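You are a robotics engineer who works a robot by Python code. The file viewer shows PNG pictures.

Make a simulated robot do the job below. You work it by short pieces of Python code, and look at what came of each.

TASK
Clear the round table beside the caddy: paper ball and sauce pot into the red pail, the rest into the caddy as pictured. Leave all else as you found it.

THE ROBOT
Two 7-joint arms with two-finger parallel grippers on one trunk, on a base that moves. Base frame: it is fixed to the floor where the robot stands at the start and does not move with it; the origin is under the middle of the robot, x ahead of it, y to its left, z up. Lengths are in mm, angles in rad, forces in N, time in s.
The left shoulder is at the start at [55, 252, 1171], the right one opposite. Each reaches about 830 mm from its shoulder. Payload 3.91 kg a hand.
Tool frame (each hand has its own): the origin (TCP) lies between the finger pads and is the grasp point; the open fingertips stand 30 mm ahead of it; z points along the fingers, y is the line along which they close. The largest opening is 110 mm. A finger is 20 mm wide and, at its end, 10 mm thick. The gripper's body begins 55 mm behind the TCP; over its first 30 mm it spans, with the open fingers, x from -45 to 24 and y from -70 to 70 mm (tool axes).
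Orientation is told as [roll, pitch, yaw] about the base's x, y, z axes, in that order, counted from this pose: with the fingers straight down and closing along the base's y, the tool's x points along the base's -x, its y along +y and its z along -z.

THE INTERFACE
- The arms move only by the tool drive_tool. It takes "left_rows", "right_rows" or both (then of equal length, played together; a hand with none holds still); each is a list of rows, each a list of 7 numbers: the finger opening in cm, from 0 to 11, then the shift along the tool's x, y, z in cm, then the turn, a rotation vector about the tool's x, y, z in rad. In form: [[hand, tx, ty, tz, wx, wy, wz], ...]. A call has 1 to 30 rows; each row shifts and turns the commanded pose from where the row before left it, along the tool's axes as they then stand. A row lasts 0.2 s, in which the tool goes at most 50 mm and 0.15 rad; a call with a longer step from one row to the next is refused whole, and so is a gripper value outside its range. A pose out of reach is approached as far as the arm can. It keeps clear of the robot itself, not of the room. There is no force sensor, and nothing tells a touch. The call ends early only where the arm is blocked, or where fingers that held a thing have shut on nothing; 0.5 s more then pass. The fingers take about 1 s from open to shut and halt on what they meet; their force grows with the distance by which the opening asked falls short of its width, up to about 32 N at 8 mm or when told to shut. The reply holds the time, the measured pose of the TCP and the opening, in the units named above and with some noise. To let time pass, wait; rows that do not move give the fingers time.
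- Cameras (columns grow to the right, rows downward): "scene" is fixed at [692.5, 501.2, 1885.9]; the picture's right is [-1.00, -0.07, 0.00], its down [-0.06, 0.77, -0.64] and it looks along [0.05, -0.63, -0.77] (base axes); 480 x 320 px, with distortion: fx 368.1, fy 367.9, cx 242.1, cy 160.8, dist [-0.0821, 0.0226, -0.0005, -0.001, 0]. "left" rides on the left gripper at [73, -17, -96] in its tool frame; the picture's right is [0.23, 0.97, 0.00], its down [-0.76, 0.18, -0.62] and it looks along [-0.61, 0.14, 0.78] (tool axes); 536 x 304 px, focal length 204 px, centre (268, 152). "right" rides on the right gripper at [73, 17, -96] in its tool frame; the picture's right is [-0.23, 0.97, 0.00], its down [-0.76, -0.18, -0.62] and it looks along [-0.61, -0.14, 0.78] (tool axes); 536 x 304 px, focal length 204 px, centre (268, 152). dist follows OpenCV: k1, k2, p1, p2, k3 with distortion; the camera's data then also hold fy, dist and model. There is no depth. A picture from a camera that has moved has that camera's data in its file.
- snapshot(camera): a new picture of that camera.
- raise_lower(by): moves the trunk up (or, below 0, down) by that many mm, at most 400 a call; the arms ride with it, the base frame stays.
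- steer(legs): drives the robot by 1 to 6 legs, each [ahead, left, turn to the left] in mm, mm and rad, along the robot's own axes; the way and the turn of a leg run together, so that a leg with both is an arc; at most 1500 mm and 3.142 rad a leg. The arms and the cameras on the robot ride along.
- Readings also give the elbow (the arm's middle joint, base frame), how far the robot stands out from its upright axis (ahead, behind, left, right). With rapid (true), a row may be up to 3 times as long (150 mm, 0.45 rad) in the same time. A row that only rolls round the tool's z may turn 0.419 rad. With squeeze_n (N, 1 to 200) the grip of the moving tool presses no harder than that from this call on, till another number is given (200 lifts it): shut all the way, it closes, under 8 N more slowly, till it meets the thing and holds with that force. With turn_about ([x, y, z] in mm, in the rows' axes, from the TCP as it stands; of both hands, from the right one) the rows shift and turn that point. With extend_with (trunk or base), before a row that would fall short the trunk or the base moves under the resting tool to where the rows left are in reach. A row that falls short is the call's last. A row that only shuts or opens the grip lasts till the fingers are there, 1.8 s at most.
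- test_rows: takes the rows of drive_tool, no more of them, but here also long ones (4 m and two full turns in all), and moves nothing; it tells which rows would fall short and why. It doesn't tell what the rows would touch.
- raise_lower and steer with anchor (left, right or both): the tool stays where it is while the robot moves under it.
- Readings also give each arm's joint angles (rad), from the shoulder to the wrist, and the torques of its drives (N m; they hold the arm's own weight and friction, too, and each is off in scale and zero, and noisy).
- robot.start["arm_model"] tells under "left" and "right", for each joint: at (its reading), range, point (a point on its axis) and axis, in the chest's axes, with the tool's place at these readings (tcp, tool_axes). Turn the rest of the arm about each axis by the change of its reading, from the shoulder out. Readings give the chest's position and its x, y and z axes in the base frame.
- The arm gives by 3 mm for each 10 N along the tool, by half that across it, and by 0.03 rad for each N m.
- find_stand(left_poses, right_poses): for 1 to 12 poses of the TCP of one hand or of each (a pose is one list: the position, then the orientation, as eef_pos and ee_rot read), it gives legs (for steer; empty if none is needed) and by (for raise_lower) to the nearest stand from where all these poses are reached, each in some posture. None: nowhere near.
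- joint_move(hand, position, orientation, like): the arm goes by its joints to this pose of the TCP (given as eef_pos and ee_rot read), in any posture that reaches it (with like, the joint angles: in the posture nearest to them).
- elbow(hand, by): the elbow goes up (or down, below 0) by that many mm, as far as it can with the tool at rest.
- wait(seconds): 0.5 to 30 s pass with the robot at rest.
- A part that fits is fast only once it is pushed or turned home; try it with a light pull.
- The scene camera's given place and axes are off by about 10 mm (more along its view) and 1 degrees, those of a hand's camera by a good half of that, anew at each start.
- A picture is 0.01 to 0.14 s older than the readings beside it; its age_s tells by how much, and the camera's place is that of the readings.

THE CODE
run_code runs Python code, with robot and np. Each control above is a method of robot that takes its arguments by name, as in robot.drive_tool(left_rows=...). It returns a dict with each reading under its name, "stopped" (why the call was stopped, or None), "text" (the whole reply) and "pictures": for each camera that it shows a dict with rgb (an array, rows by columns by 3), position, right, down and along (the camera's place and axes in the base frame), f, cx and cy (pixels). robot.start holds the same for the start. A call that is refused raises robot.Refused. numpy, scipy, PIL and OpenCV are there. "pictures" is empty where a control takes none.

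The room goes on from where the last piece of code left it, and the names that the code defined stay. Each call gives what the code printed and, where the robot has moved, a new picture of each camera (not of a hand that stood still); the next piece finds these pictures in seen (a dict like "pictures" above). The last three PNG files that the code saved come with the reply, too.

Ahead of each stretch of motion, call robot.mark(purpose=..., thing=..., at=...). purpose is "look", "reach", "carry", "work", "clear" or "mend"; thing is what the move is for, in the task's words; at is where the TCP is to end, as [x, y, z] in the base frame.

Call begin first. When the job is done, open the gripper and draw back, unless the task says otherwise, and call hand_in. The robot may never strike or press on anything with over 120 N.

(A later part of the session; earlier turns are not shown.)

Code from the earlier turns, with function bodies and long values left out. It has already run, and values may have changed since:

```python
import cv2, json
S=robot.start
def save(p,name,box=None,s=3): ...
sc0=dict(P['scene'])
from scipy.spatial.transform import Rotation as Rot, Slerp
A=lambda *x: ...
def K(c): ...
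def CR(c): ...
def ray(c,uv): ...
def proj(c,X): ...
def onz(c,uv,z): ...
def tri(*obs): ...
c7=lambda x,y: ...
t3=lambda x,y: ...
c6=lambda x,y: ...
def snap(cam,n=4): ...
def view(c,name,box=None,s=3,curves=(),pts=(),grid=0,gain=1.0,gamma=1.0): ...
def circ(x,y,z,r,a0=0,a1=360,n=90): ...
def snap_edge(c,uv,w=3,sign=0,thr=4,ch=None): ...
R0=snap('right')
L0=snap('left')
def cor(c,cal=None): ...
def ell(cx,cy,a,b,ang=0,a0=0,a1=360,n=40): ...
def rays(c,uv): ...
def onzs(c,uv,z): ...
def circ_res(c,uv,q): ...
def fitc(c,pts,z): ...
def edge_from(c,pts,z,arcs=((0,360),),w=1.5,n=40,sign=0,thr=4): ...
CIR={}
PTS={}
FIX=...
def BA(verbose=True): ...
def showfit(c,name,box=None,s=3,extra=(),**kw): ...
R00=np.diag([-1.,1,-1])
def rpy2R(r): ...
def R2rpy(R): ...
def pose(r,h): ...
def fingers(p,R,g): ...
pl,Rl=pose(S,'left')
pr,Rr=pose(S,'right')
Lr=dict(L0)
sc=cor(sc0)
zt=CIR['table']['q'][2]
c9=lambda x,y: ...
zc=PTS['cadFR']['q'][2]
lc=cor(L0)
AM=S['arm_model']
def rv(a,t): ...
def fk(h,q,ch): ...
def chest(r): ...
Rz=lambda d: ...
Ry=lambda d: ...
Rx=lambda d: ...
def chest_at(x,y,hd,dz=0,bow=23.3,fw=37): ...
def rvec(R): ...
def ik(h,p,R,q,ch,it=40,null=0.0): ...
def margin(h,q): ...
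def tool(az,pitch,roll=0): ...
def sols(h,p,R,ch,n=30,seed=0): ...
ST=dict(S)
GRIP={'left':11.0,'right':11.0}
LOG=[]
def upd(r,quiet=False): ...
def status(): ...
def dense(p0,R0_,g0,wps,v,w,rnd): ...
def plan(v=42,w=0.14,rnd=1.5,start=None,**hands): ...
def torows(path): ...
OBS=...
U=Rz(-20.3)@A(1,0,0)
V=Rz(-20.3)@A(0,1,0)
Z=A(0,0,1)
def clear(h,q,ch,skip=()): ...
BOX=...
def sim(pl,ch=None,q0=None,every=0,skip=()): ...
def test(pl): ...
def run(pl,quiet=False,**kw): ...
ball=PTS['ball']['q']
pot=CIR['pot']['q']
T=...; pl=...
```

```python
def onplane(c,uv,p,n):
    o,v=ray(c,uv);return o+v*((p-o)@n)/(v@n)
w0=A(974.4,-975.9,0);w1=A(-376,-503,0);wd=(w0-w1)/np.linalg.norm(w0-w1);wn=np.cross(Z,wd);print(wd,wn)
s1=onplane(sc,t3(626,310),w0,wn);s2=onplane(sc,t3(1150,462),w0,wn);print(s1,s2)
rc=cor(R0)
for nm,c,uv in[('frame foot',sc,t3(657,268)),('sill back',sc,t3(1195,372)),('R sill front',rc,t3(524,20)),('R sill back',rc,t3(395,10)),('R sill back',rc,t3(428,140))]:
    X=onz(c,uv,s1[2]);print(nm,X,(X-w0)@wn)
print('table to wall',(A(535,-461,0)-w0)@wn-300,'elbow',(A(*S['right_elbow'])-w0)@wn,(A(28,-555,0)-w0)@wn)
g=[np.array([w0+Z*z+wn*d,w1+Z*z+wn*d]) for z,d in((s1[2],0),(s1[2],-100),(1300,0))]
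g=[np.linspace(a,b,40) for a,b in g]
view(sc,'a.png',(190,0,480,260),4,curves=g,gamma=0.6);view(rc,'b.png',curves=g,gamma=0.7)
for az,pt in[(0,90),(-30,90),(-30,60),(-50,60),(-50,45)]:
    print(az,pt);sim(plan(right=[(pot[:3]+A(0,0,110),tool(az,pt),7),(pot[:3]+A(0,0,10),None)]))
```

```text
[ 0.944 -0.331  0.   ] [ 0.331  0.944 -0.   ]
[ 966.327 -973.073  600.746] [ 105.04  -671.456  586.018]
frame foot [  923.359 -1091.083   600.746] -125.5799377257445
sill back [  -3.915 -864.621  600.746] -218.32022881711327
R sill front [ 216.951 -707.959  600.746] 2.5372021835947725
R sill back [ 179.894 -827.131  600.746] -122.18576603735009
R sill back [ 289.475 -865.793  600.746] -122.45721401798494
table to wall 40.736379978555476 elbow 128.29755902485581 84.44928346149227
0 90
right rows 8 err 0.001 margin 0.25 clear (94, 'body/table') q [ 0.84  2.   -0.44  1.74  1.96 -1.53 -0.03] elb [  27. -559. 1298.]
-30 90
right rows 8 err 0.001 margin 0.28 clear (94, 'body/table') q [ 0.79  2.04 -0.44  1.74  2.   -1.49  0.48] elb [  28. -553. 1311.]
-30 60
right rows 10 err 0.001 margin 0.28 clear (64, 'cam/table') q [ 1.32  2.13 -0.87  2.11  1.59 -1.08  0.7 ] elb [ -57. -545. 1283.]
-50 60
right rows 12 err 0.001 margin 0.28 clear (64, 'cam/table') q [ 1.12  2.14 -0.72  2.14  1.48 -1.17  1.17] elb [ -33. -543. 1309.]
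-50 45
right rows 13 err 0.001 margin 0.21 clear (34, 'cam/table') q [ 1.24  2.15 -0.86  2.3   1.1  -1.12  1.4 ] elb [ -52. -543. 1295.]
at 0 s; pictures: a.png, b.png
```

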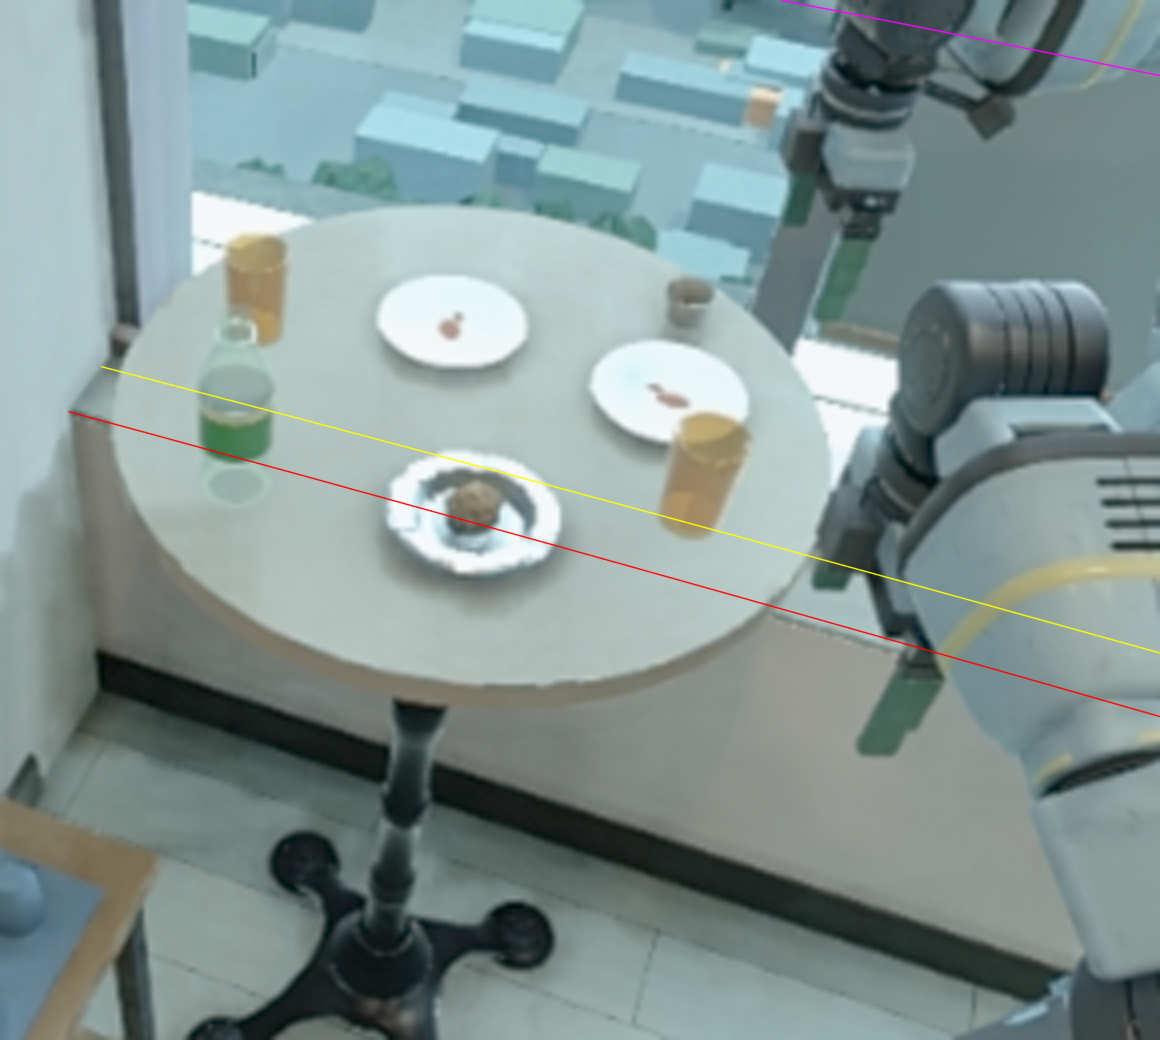

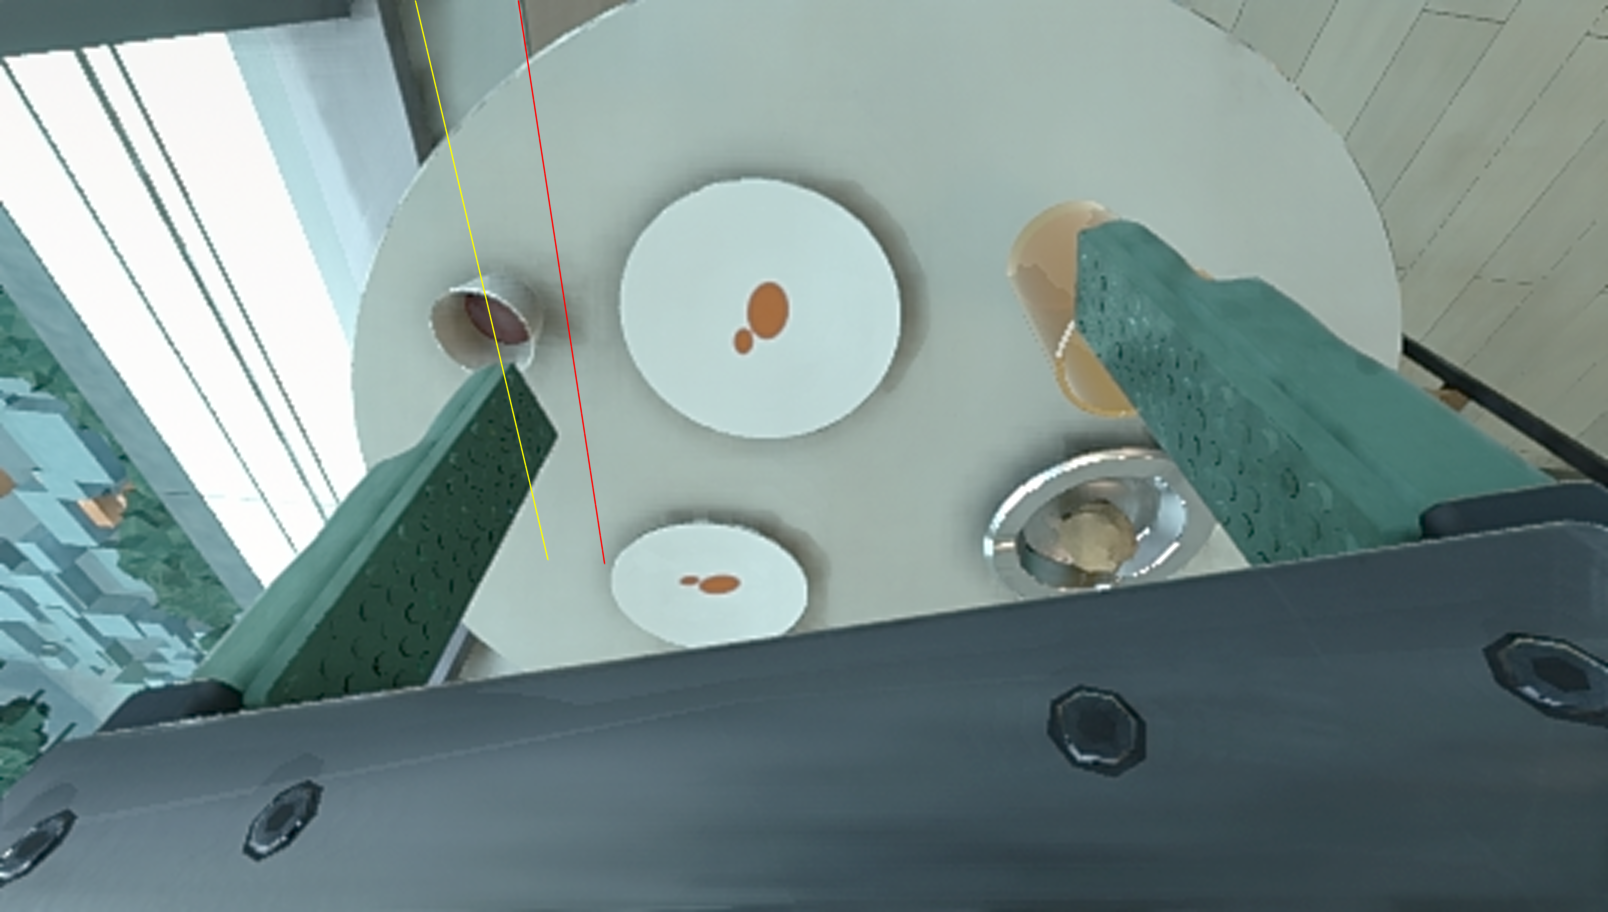

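```python
BOX['window']=(A(300,-740,1200)-wn*170,Rz(-19.3),A(1500,50,1200))
BOX['wall']=(A(1043,-800,1200)+U*50,Rz(-19.3),A(50,3000,1200))
robot.mark(purpose='reach',thing='sauce pot',at=[334,-595,1105])
pl=plan(right=[(A(334,-595,1200),tool(-30,90),6.8),(A(334,-595,1155),None)])
r=run(pl);print(r['text'])
R1=snap('right');S1=snap('scene')
showfit(R1,'a.png',extra=fingers(*pose(ST,'right'),ST['right_finger_gap']))
showfit(S1,'b.png',(300,0,440,140),7,extra=fingers(*pose(ST,'right'),ST['right_finger_gap']))
p,R=pose(ST,'right');print(R.T@(R1['position']-p),R.T@CR(R1).T, Rr.T@CR(R0).T)
```

```text
right miss [-1.2 -0.5 -0.2] [0.  0.3 0.1] gap 67.0
t 2.1 base [-0.5, 0.6, 0.003] chest [37.0, 0.7, 1179.2] trunk [-431.0, 83.0]
  left [363.1, -44.2, 1277.0] [0.0, -0.001, 0.003] gap 110.0 elb [314.8, 246.1, 1376.8] q [2.63, 0.08, -1.43, 1.44, -0.93, 1.81, -1.64]
  right [332.8, -595.5, 1154.8] [-0.002, 0.004, -0.522] gap 67.0 elb [31.0, -538.8, 1345.2] q [0.7, 2.15, -0.36, 1.67, 2.12, -1.52, 0.41]
time: 2.1
left_eef_pos: [363.1, -44.2, 1277.0]
left_ee_rot: [0.0, -0.001, 0.003]
left_finger_gap: 110.0
left_joint angles: [2.63, 0.075, -1.426, 1.445, -0.932, 1.806, -1.642]
left_joint torques: [14.25, 2.74, 6.66, -3.66, -0.06, 0.08, 0.11]
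left_elbow: [314.8, 246.1, 1376.8]
right_eef_pos: [332.8, -595.5, 1154.8]
right_ee_rot: [-0.002, 0.004, -0.522]
right_finger_gap: 67.0
right_joint angles: [0.702, 2.154, -0.356, 1.667, 2.121, -1.518, 0.41]
right_joint torques: [6.23, 14.35, 9.26, -4.53, 0.03, -0.05, 0.27]
right_elbow: [31.0, -538.8, 1345.2]
right joints allow a turn about the tool's z of: [2.967, -3.491]
trunk travel left (down, up): [-431.0, 83.0]
robot x, y, heading: [-0.5, 0.6, 0.003]
stands out: [414.0, 280.0, 317.0, 656.0]
chest position: [37.0, 0.7, 1179.2]
chest axes: [[0.9183, 0.0, -0.396], [0.0, 1.0, 0.0001], [0.396, -0.0001, 0.9183]]
[ 72.382  16.883 -94.945] [[-0.227 -0.761 -0.608]
 [ 0.974 -0.176 -0.144]
 [ 0.003 -0.625  0.781]] [[-0.226 -0.762 -0.608]
 [ 0.974 -0.176 -0.142]
 [ 0.001 -0.624  0.782]]
at 2 s; pictures: scene, right, a.png, b.png
```

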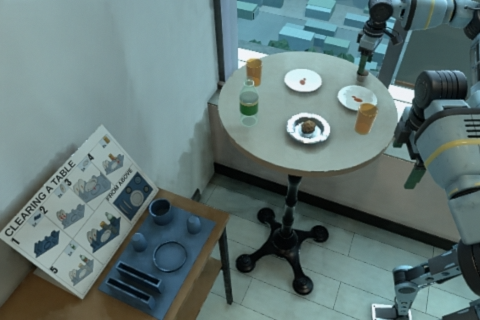

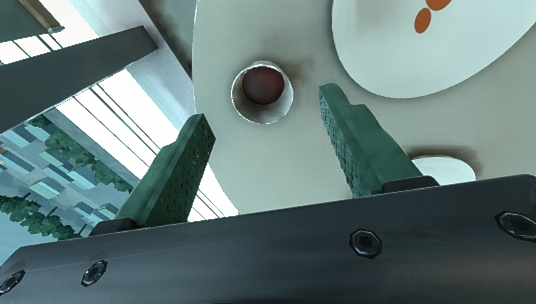

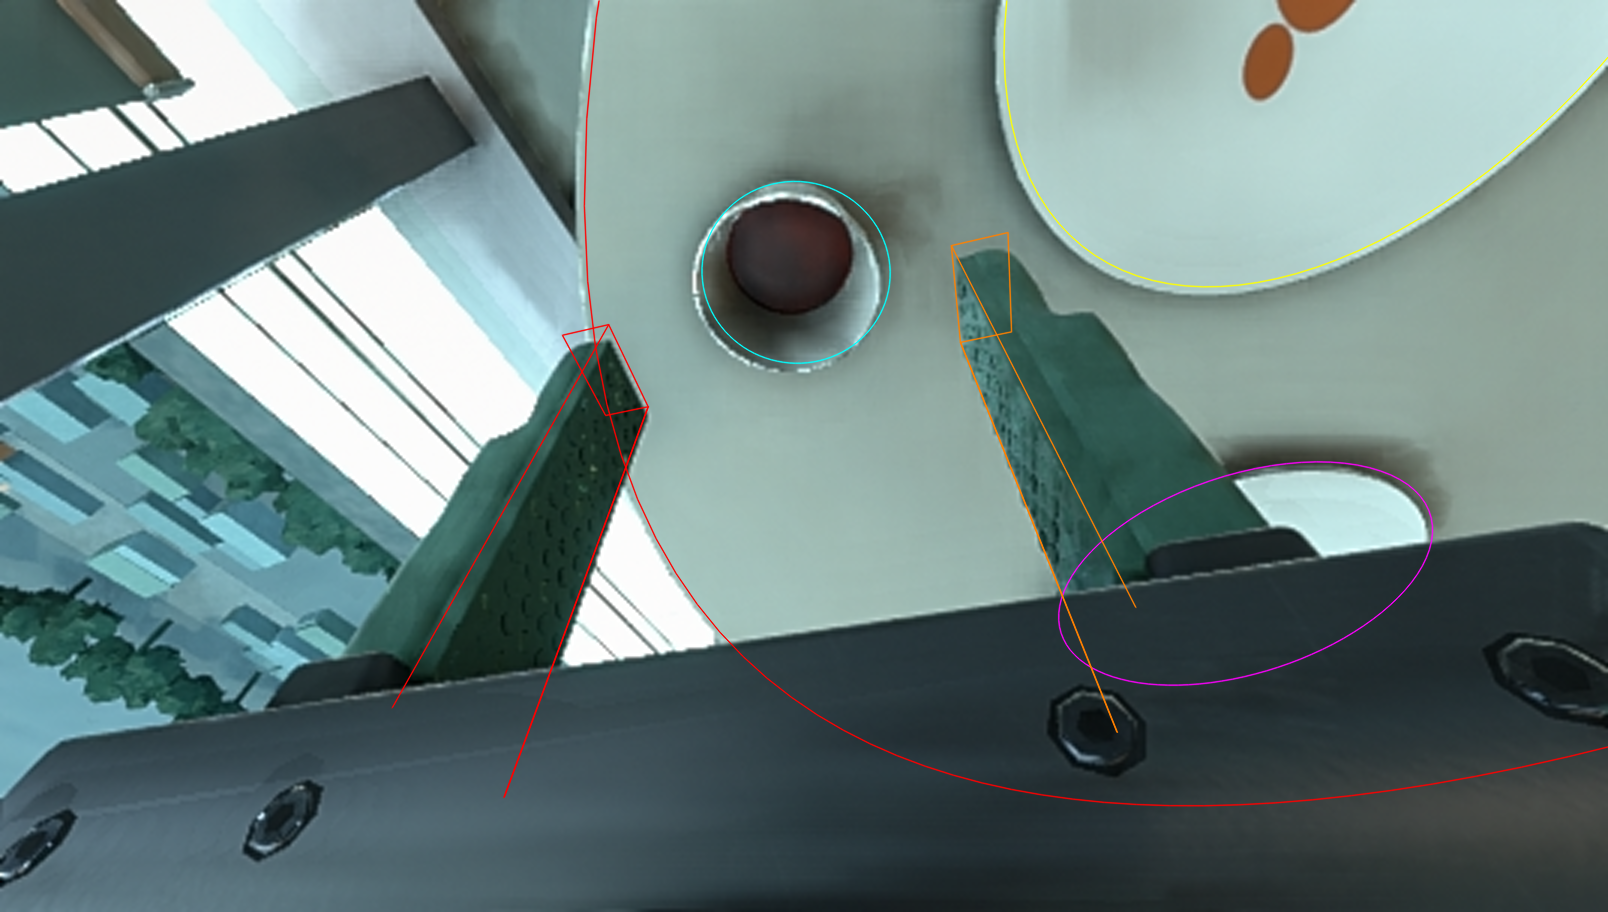

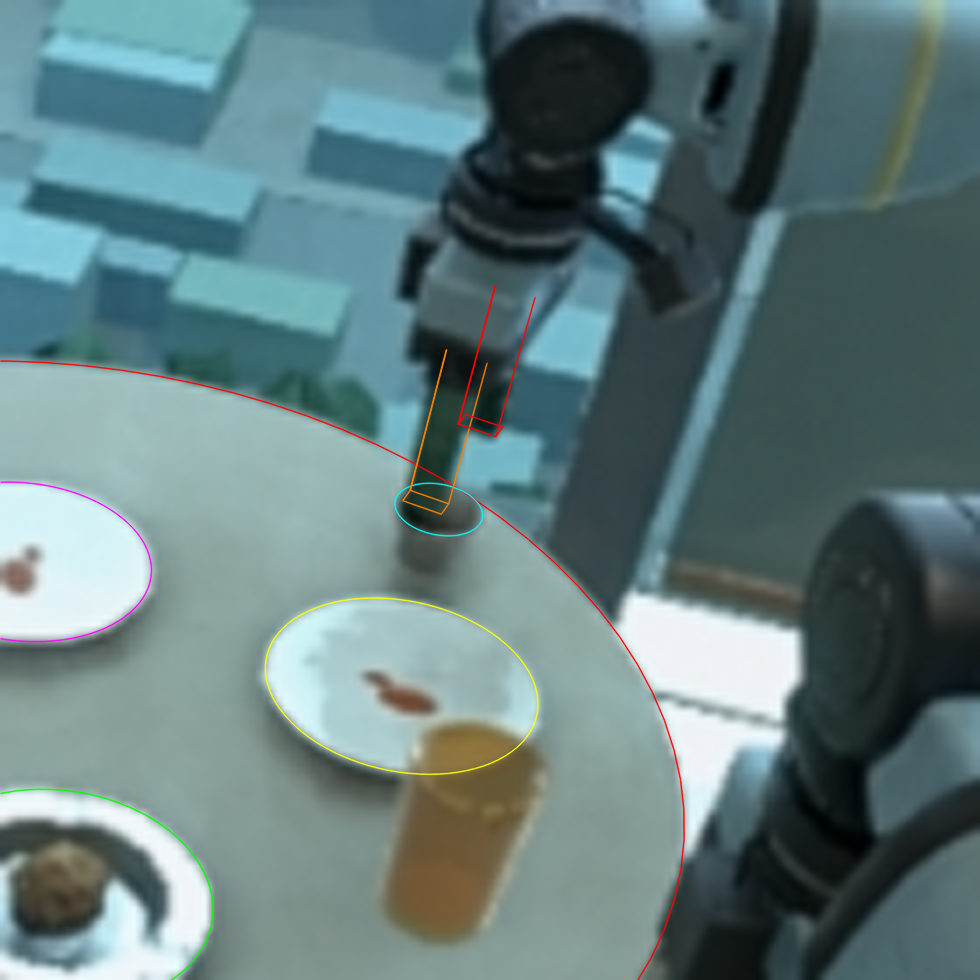

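```python
L1=snap('left');print(L1['position'],L0['position'])
print([robot.snapshot(camera='right')['pictures']['right']['position'] for i in range(2)],seen['right']['position'],r['pictures']['right']['position'])
print('fk',fk('right',ST['right_joint angles'],chest(ST))[0],fk('right',S['right_joint angles'],chest(S))[0])
CIR['pot']['obs'].append((R1,np.array([t3(692,283),t3(785,192),t3(882,283),t3(790,373),t3(720,348),t3(852,218),t3(856,348),t3(718,219)])))
CIR['pA']['obs'].append((R1,edge_from(R1,[t3(997,30),t3(1030,200),t3(1200,294),t3(1400,235),t3(1600,72)],1080,((-110,60),),n=60,sign=0)))
CIR['table']['obs'].append((R1,np.array([t3(588,3),t3(577,120),t3(577,230),t3(632,520),t3(670,585),t3(712,636)])))
PTS['stA2']=dict(q=A(378,-490,1073),obs=[(sc0,c7(1004,398)),(R0,t3(743,341)),(R1,t3(1268,62))])
BA();showfit(R1,'a.png',extra=fingers(*pose(ST,'right'),ST['right_finger_gap']))
```

```text
[ 290.2  -61.8 1371.2] [ 290.2  -61.7 1371.2]
Traceback (most recent call last):
  File "code11", line 2, in <module>
    print([robot.snapshot(camera='right')['pictures']['right']['position'] for i in range(2)],seen['right']['position'],r['pictures']['right']['position'])
                                                                                                                        ~~~~~~~~~~~~~^^^^^^^^^
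KeyError: 'right'
at 2 s; pictures: none, as the robot has not moved
```

```python
print(R1['position'],seen['right']['position'])
print('fk',fk('right',ST['right_joint angles'],chest(ST))[0],fk('right',S['right_joint angles'],chest(S))[0])
CIR['pot']['obs'].append((R1,np.array([t3(692,283),t3(785,192),t3(882,283),t3(790,373),t3(720,348),t3(852,218),t3(856,348),t3(718,219)])))
CIR['pA']['obs'].append((R1,edge_from(R1,[t3(997,30),t3(1030,200),t3(1200,294),t3(1400,235),t3(1600,72)],1080,((-110,60),),n=60,sign=0)))
CIR['table']['obs'].append((R1,np.array([t3(588,3),t3(577,120),t3(577,230),t3(632,520),t3(670,585),t3(712,636)])))
PTS['stA2']=dict(q=A(378,-490,1073),obs=[(sc0,c7(1004,398)),(R0,t3(743,341)),(R1,t3(1268,62))])
BA();showfit(R1,'a.png',extra=fingers(*pose(ST,'right'),ST['right_finger_gap']))
```

```text
[ 278.9 -544.8 1250. ] [ 278.9 -544.8 1250. ]
fk [ 333.595 -594.694 1154.815] [ 299.586 -443.159 1263.653]
table [ 537.771 -466.254 1066.204  301.281] [0.51, 0.76, 0.48, 1.15]
pA [ 367.219 -479.691 1080.222   65.325] [0.18, 0.26, 0.2]
pB [ 546.094 -567.792 1080.156   65.446] [0.17, 0.33]
dish [ 542.856 -322.828 1084.657   67.489] [0.23, 0.41, 0.66]
pot [ 334.39  -598.394 1096.284   22.607] [0.32, 0.22, 0.25]
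stA [ 362.64  -475.692 1072.294] [[-0.1, 0.2], [-0.1, -0.0]]
stB [ 547.748 -563.375 1072.272] [[0.1, 0.1], [-0.0, 0.1]]
ball [ 542.361 -323.86  1087.269] [[0.2, -0.0], [-0.1, 0.0], [0.1, 0.0]]
cadFR [ 823.936 -109.778  849.592] [[-0.2, -0.4], [0.4, -0.2]]
ringc [952.195  16.308 850.62 ] [[0.1, 0.2], [-0.2, 0.1]]
stc [ 784.173 -150.772  843.865] [[-0.2, -0.6], [0.5, -0.3]]
foot1 [ 435.223 -262.927  -23.611] [[0.2, 0.0], [-0.1, 0.2]]
foot2 [ 750.245 -372.313  -23.24 ] [[-0.1, 0.0], [-0.0, -0.1]]
leg [ 811.796 -144.572   -1.488] [[0.7, -0.7], [0.9, 1.4]]
scr0 [ 277.748 -488.229 1326.014] [[-0.0, 0.2], [-0.0, -0.2]]
scr1 [ 277.862 -467.616 1326.02 ] [[-0.0, 0.4], [-0.0, -0.3]]
scr2 [ 278.6   -417.164 1325.205] [[-0.0, 0.1], [-0.0, -0.1]]
scr3 [ 278.277 -396.65  1325.127] [[-0.0, -0.8], [0.1, 0.3]]
stA2 [ 375.66  -491.494 1073.419] [[0.6, -0.0], [0.3, 0.3], [-0.1, -0.0]]
fix [-0.471  0.02 ]
fix [0.597 0.015]
fix [0.607 0.37 ]
fix [ 0.353 -0.259]
fix [-0.041 -1.151]
fix [1.417 0.871]
fix [-0.261  0.429]
fix [-0.319  1.581]
fix [0.108 0.033]
fix [ 0.883 -0.902]
fix [ 0.673 -0.282]
fix [-1.038  1.124]
scene [ 3.451 -2.675  0.177  0.763 -0.053  1.245] +- [3.108 2.511 3.38  0.117 0.138 0.147]
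left [ 4.301 -0.498  8.696  0.821 -0.162  0.144] +- [0.469 0.507 0.567 0.206 0.125 0.098]
right [ 6.706  3.961 22.091 -0.018 -1.206  0.069] +- [0.311 0.365 0.437 0.112 0.079 0.11 ]
sd table [0.968 0.577 0.741 0.649]
at 2 s; pictures: a.png
```

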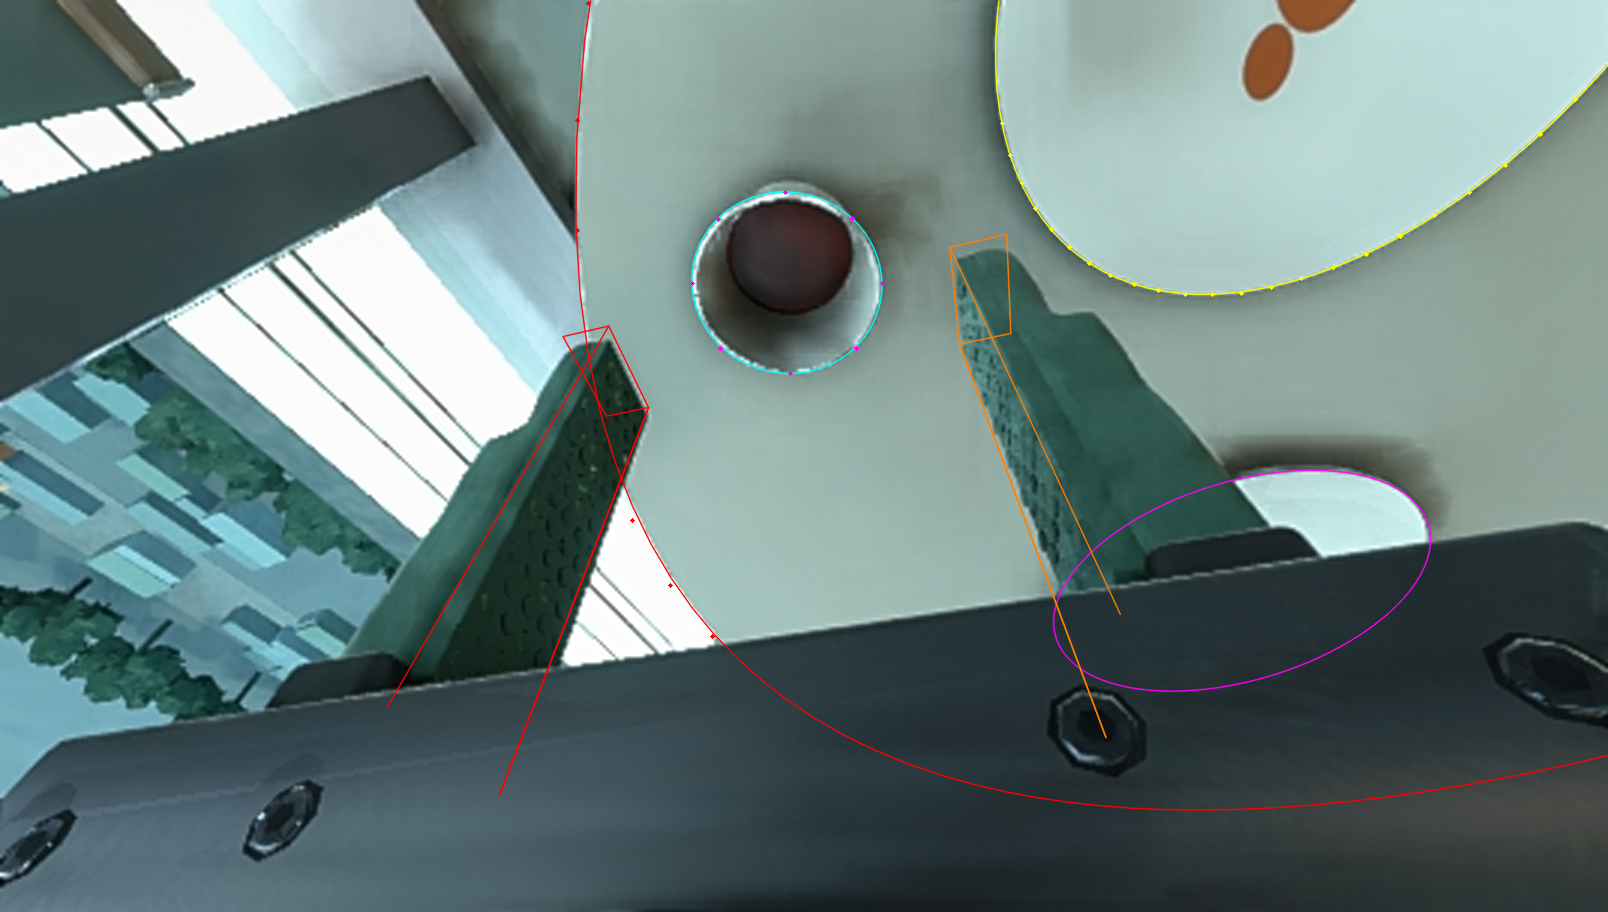

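```python
def grip(h,g,n=None):
    kw={h+'_rows':[[g,0,0,0,0,0,0]]}
    if n: kw['squeeze_n']=n
    upd(robot.drive_tool(**kw),True);GRIP[h]=g;print(h,'gap',ST[h+'_finger_gap'],'pos',ST[h+'_eef_pos']);return ST[h+'_finger_gap']
run(plan(v=25,right=[(A(334.3,-598,1103),tool(-30,90))]),True)
g=grip('right',0,8)
R2=snap('right');view(cor(R2),'a.png',s=2)
if 35<g<50:
    robot.mark(purpose='carry',thing='sauce pot',at=[340,-400,1250])
    run(plan(v=36,right=[(A(334,-598,1170),None),(A(340,-400,1250),tool(-10,90))]))
```

```text
right miss [-0.   1.3 -1.9] [-0.2 -0.3  0.1] gap 67.0
right gap 43.2 pos [334.3, -596.9, 1101.1]
right miss [-1.  -3.2  2.6] [ 0.1  0.1 -0.4] gap 43.1
t 7.8 base [-0.5, 0.6, 0.003] chest [36.8, 0.5, 1179.6] trunk [-431.0, 83.0]
  left [363.0, -44.5, 1277.1] [0.0, -0.003, 0.003] gap 110.0 elb [314.8, 246.1, 1376.8] q [2.63, 0.08, -1.43, 1.44, -0.93, 1.81, -1.64]
  right [339.0, -403.2, 1252.6] [0.001, 0.002, -0.181] gap 43.1 elb [46.8, -493.5, 1403.4] q [0.56, 2.31, 0.2, 1.9, 2.38, -1.64, 0.55]
at 8 s; pictures: scene, right, a.png
```

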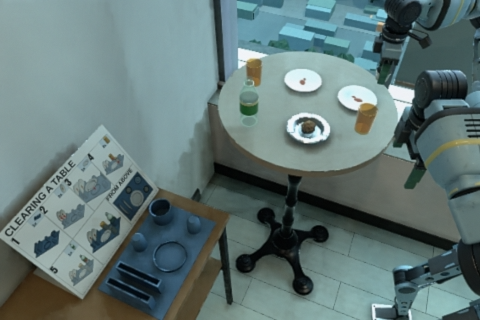

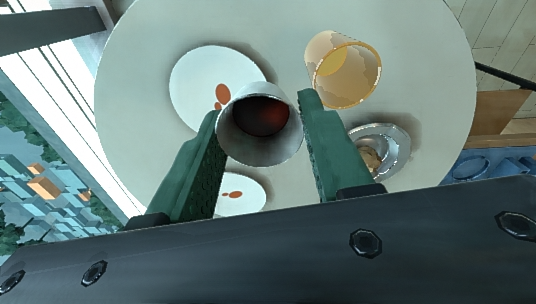

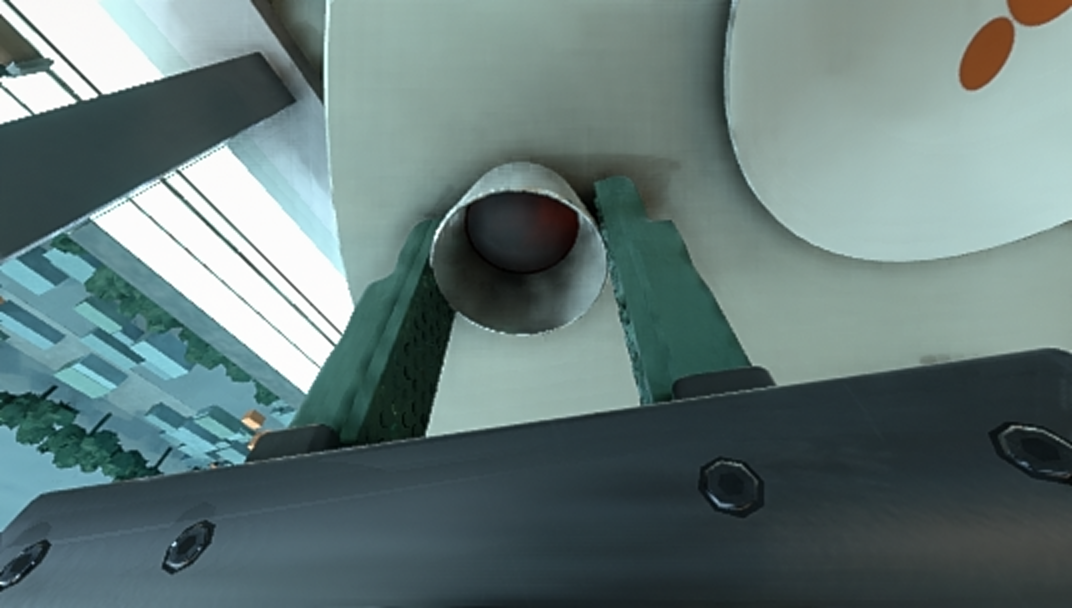

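```python
R3=snap('right')
for r_,c in zip([S]+LOG,[R0,R1,None,R2,R3]):
    p,R=pose(r_,'right');pf,Rf,_,_=fk('right',r_['right_joint angles'],chest(r_))
    print(p,(p-pf).round(1),np.degrees(rvec(R@Rf.T)).round(2),None if c is None else (Rf.T@(c['position']-pf),np.degrees(rvec((Rf.T@CR(c).T)@(Rr.T@CR(R0).T).T)).round(2)))
def ride(x,y,hd):
    bx,by,bh=ST['robot x, y, heading'];T=Rz(hd-np.degrees(bh));f=lambda p:A(x,y,0)+T@(p-A(bx,by,0))
    c=chest(ST);return {h:(f(pose(ST,h)[0]),T@pose(ST,h)[1],GRIP[h]) for h in('left','right')},(f(c[0]),T@c[1])
ball=PTS['ball']['q']
for st in[(250,0,-20),(250,30,-30),(300,60,-35),(200,0,-25),(350,100,-45)]:
    start,ch=ride(*st);print(st,[start[h][0].round() for h in start])
    for az in(0,-30):
        sim(plan(start=start,left=[(ball+A(0,0,130),tool(az,90),7),(ball+A(0,0,20),None)]),ch)
view(cor(R3),'a.png',(280,10,536,200),5,grid=10)
```

```text
[ 300.7 -443.4 1263.3] [ 1.1 -0.2 -0.4] [ 0.08 -0.   -0.09] (array([ 73.189,  16.064, -92.923]), array([-0.08, -0.  ,  0.09]))
[ 332.8 -595.5 1154.8] [-0.8 -0.8 -0. ] [ 0.11  0.03 -0.05] (array([ 72.522,  15.718, -95.051]), array([0.04, 0.02, 0.15]))
[ 334.3 -596.7 1101.1] [-0.6  0.8 -1.9] [ 0.02 -0.15  0.07] None
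[ 334.3 -596.9 1101.1] [-0.6  0.7 -1.8] [ 0.02 -0.16  0.07] (array([ 72.641,  15.492, -93.203]), array([-0.23,  0.01,  0.05]))
[ 339.  -403.2 1252.6] [-1.  -1.6 -0.2] [-0.03 -0.05 -0.13] (array([ 71.295,  14.83 , -94.211]), array([ 0.04, -0.02,  0.03]))
(250, 0, -20) [array([ 576., -168., 1277.]), array([ 429., -496., 1253.])]
left rows 9 err 0.087 margin 0.03 clear (69, 'cam/t1') q [ 2.34 -0.37 -1.57  1.12 -1.21  1.59 -1.29] elb [ 600.  -19. 1278.]
left rows 9 err 0.087 margin 0.03 clear (77, 'cam/t1') q [ 2.34 -0.37 -1.57  1.12 -1.21  1.59 -1.82] elb [ 600.  -19. 1278.]
(250, 30, -30) [array([ 542., -192., 1277.]), array([ 341., -490., 1253.])]
left rows 8 err 0.000 margin 0.10 clear (68, 'cam/t1') q [ 2.39 -0.26 -1.69  1.15 -1.11  1.53 -1.24] elb [ 617.  -24. 1295.]
left rows 8 err 0.001 margin 0.10 clear (76, 'cam/t1') q [ 2.36 -0.26 -1.65  1.15 -1.16  1.56 -1.75] elb [ 620.  -25. 1287.]
(300, 60, -35) [array([ 571., -186., 1277.]), array([ 345., -466., 1253.])]
left rows 9 err 0.001 margin 0.06 clear (68, 'cam/t1') q [ 2.4  -0.3  -1.69  1.12 -1.1   1.53 -1.14] elb [ 648.  -34. 1296.]
left rows 8 err 0.001 margin 0.06 clear (76, 'cam/t1') q [ 2.37 -0.3  -1.65  1.12 -1.14  1.56 -1.65] elb [ 651.  -35. 1289.]
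(200, 0, -25) [array([ 510., -195., 1277.]), array([ 336., -510., 1253.])]
left rows 8 err 0.000 margin 0.12 clear (68, 'cam/t1') q [ 2.38 -0.24 -1.69  1.13 -1.13  1.55 -1.37] elb [ 577.  -17. 1291.]
left rows 8 err 0.001 margin 0.12 clear (76, 'cam/t1') q [ 2.34 -0.23 -1.65  1.13 -1.18  1.58 -1.88] elb [ 581.  -18. 1283.]
(350, 100, -45) [array([ 574., -190., 1277.]), array([ 303., -425., 1253.])]
left rows 10 err 0.001 margin 0.08 clear (68, 'cam/t1') q [ 2.4  -0.28 -1.71  1.11 -1.09  1.53 -1.01] elb [ 684.  -50. 1295.]
left rows 8 err 0.000 margin 0.08 clear (76, 'cam/t1') q [ 2.37 -0.28 -1.68  1.11 -1.14  1.56 -1.52] elb [ 687.  -51. 1289.]
at 8 s; pictures: a.png
```

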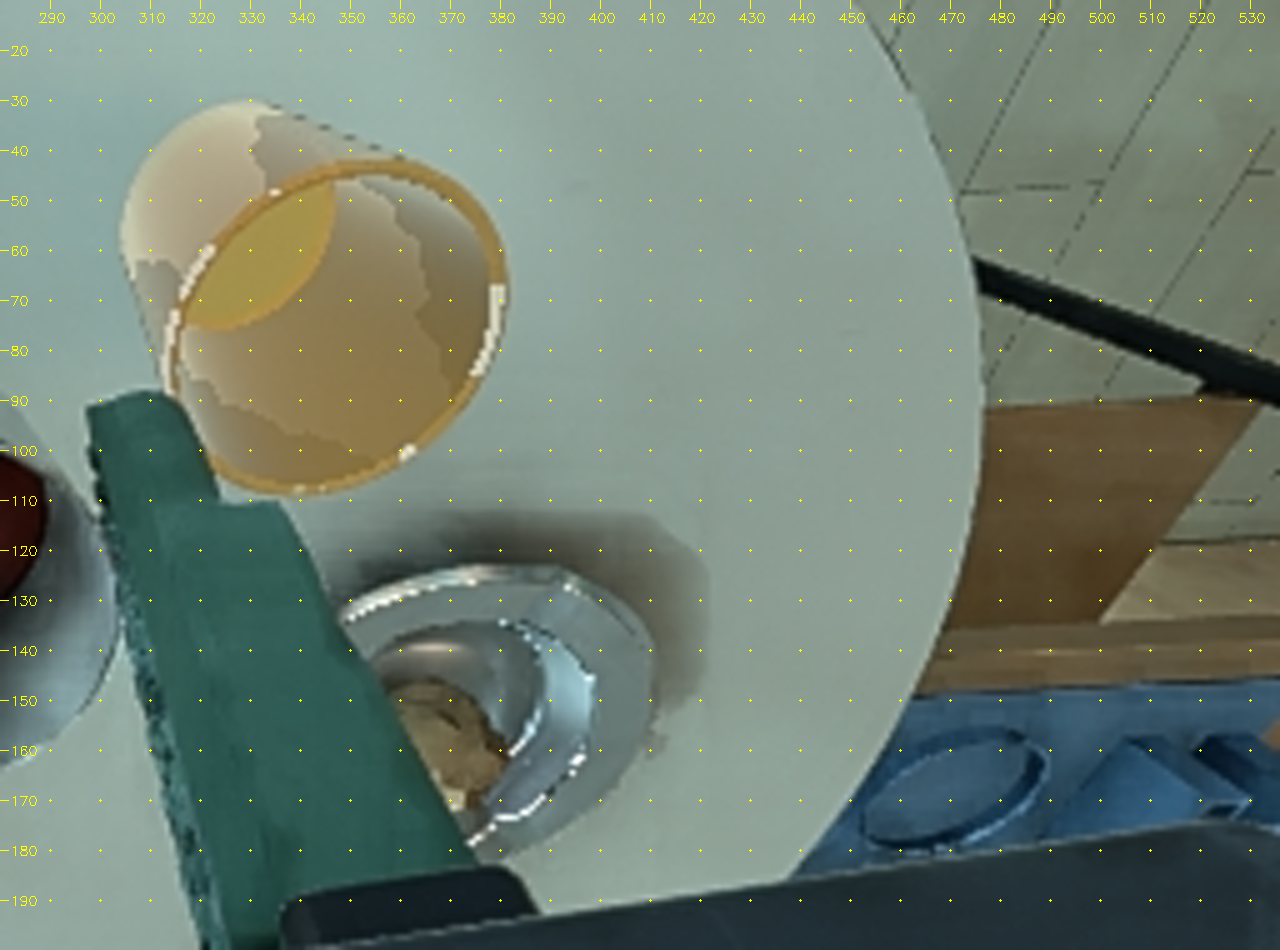

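```python
def rawpose(r,h): return np.array(r[h+'_eef_pos'],float),rpy2R(r[h+'_ee_rot'])
def pose(r,h): return fk(h,r[h+'_joint angles'],chest(r))[:2]
MNT={'left':(A(73,-17,-95),Rl.T@CR(L0).T),'right':(A(72.5,15.7,-94),Rr.T@CR(R0).T)}
def rebase(c,r_):
    h=c['cam'];p,R=pose(r_,h);c['given']=c.get('given',c['position']);c['position']=p+R@MNT[h][0];c['right'],c['down'],c['along']=(R@MNT[h][1]).T;c['tool']=(p,R,r_[h+'_finger_gap']);return c
for c,r_ in((R0,S),(L0,S),(R1,LOG[0]),(R2,LOG[2]),(R3,LOG[3])): rebase(c,r_)
_snap=snap
def snap(cam,n=3):
    c=_snap(cam,n)
    if cam=='scene':
        c['tools']={h:(*pose(ST,h),ST[h+'_finger_gap']) for h in('left','right')};return c
    return rebase(c,ST)
def legs_to(*stands):
    x,y,th=ST['robot x, y, heading'];L=[]
    for X,Y,H in stands:
        d=np.radians(H)-th;l=(Rz(-np.degrees(th))@A(X-x,Y-y,0))[:2]
        if abs(d)>1e-4:l=np.linalg.solve(np.array([[np.sin(d),np.cos(d)-1],[1-np.cos(d),np.sin(d)]])/d,l)
        L.append([float(l[0]),float(l[1]),float(d)]);x,y,th=X,Y,np.radians(H)
    return L
robot.mark(purpose='reach',thing='paper ball',at=[542,-324,1108])
L=legs_to((260,30,-32));print(L)
r=upd(robot.steer(legs=L))
for h in('left','right'):print(pose(ST,h)[0]-rawpose(ST,h)[0])
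L2=snap('left');R4=snap('right');showfit(L2,'a.png');showfit(R4,'b.png')
```

```text
[[245.6694242873972, 101.0229745773487, -0.5615053606381855]]
t 11.1 base [262.3, 33.9, -0.566] chest [291.1, 11.3, 1178.8] trunk [-431.0, 84.0]
  left [543.9, -199.2, 1276.2] [-0.001, 0.0, -0.556] gap 110.0 elb [675.6, 56.1, 1347.3] q [2.52, 0.05, -1.27, 1.44, -1.04, 1.91, -1.57]
  right [336.5, -490.8, 1253.0] [0.003, 0.003, -0.739] gap 43.1 elb [38.5, -415.8, 1400.8] q [0.56, 2.31, 0.2, 1.9, 2.38, -1.64, 0.55]
[ 0.285 -0.649  0.316]
[-1.321 -0.414 -0.066]
at 11 s; pictures: scene, right, left, a.png, b.png
```

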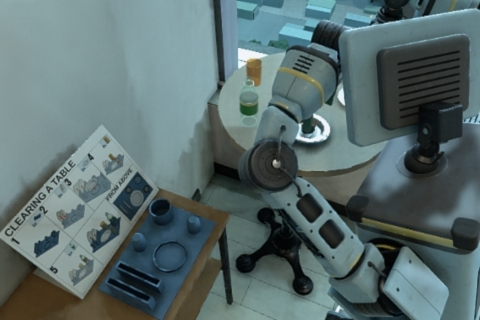

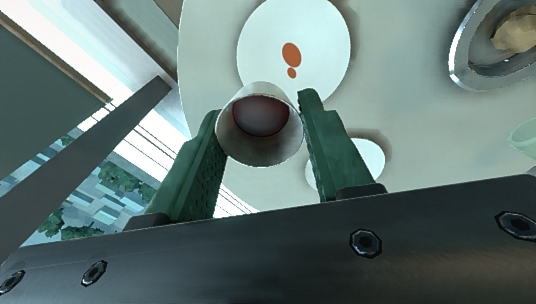

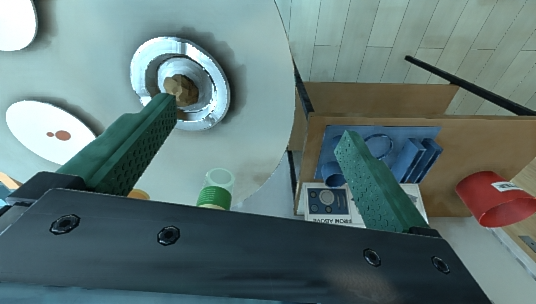

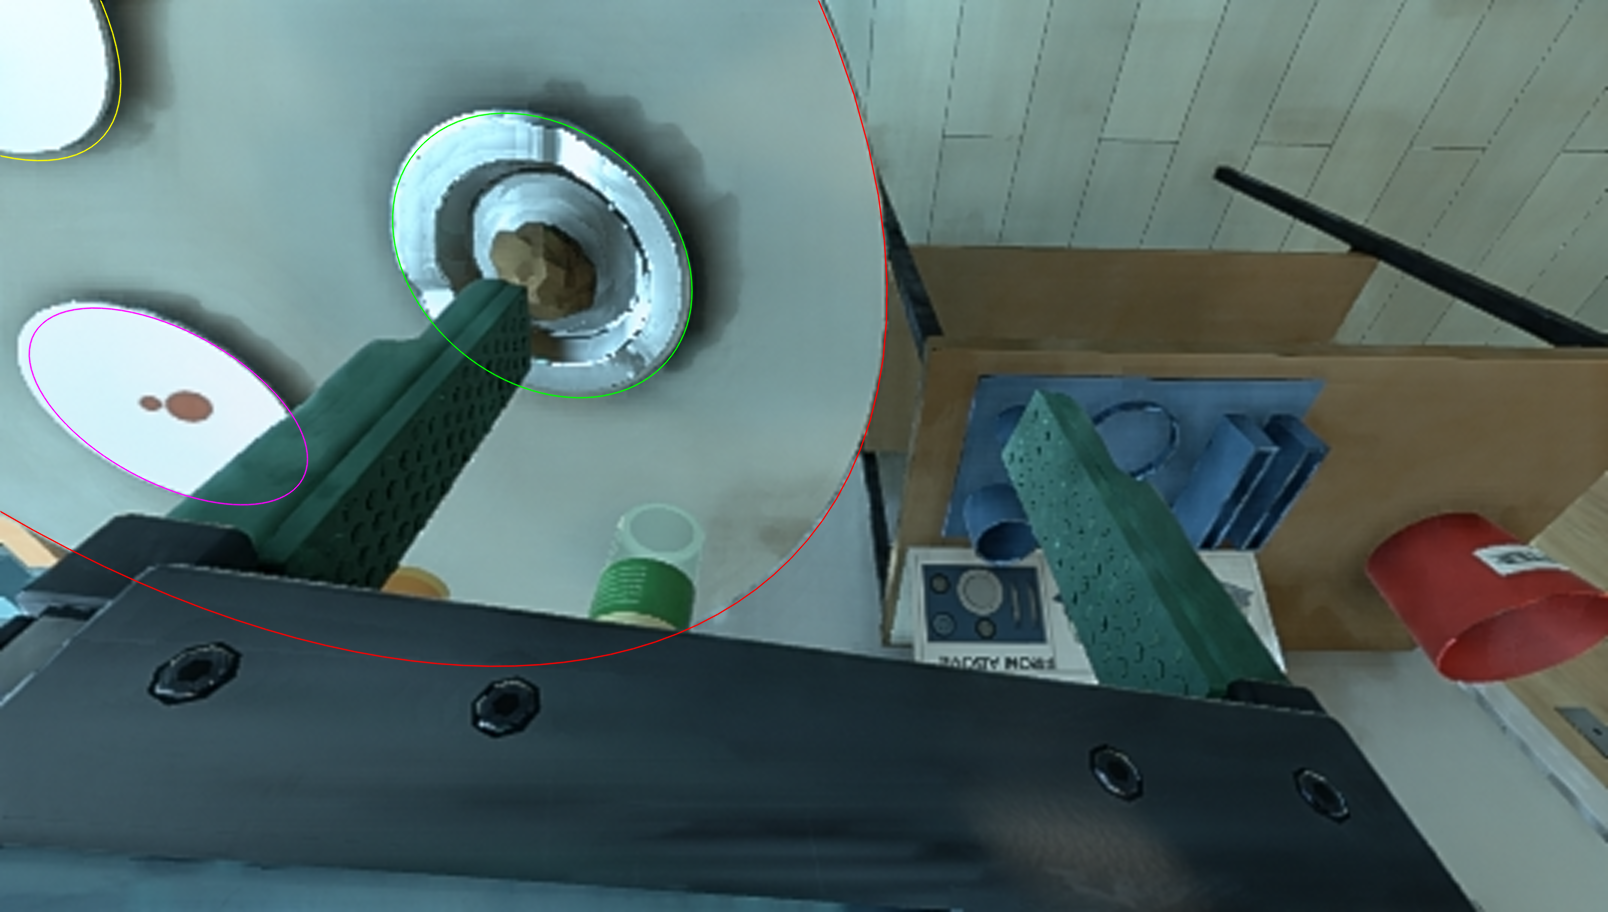

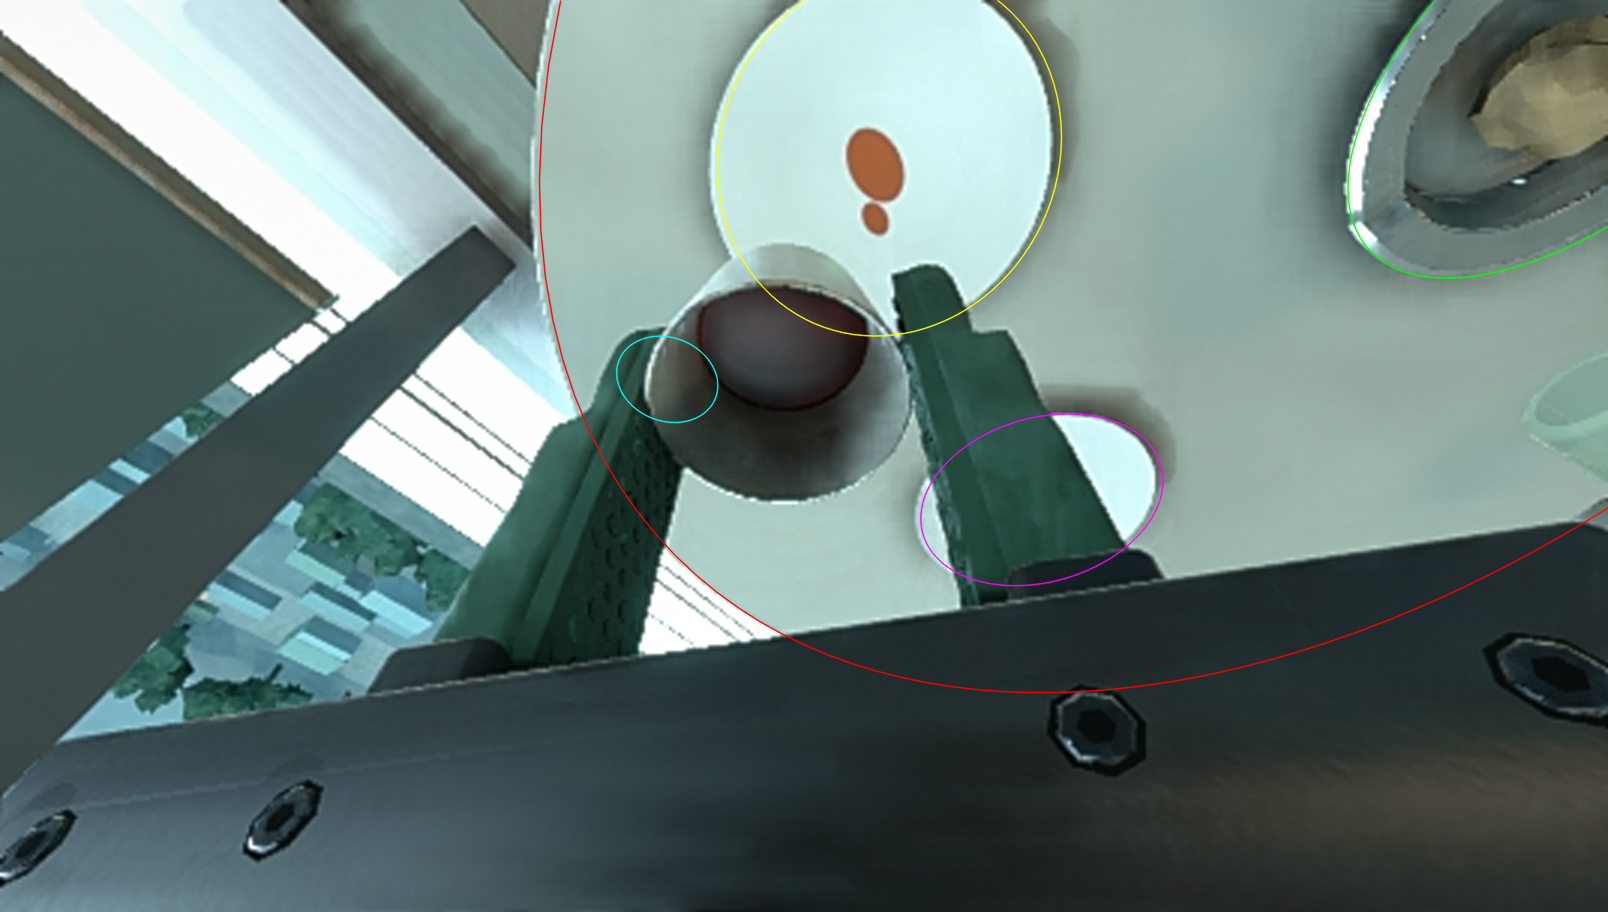

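```python
pl=plan(left=[(A(541,-325,1215),tool(-30,90),6.2),(A(541,-325,1165),None)])
sim(pl);run(pl)
L3=snap('left');showfit(L3,'a.png',extra=fingers(*L3['tool']))
view(cor(L2),'b.png',(290,100,536,240),6,grid=10,gamma=0.7)
```

```text
left rows 7 err 0.001 margin 0.12 clear (104, 'body/bottle') q [ 2.43 -0.25 -1.56  1.08 -1.13  1.68 -1.74] elb [ 620.  -30. 1309.]
left miss [ 0.6 41.8 68.1] [ 0.1  0.1 -0.8] gap 70.5
t 12.3 base [262.5, 33.9, -0.566] chest [290.7, 13.4, 1177.5] trunk [-431.0, 84.0]
  left [541.0, -284.7, 1232.0] [0.001, 0.002, -0.539] gap 70.5 elb [630.7, -0.6, 1336.4] q [2.52, -0.16, -1.44, 1.14, -1.09, 1.81, -1.72]
  right [334.6, -489.6, 1252.5] [0.002, 0.001, -0.739] gap 43.1 elb [36.9, -412.7, 1401.0] q [0.56, 2.31, 0.2, 1.9, 2.38, -1.64, 0.55]
at 12 s; pictures: scene, left, a.png, b.png
```

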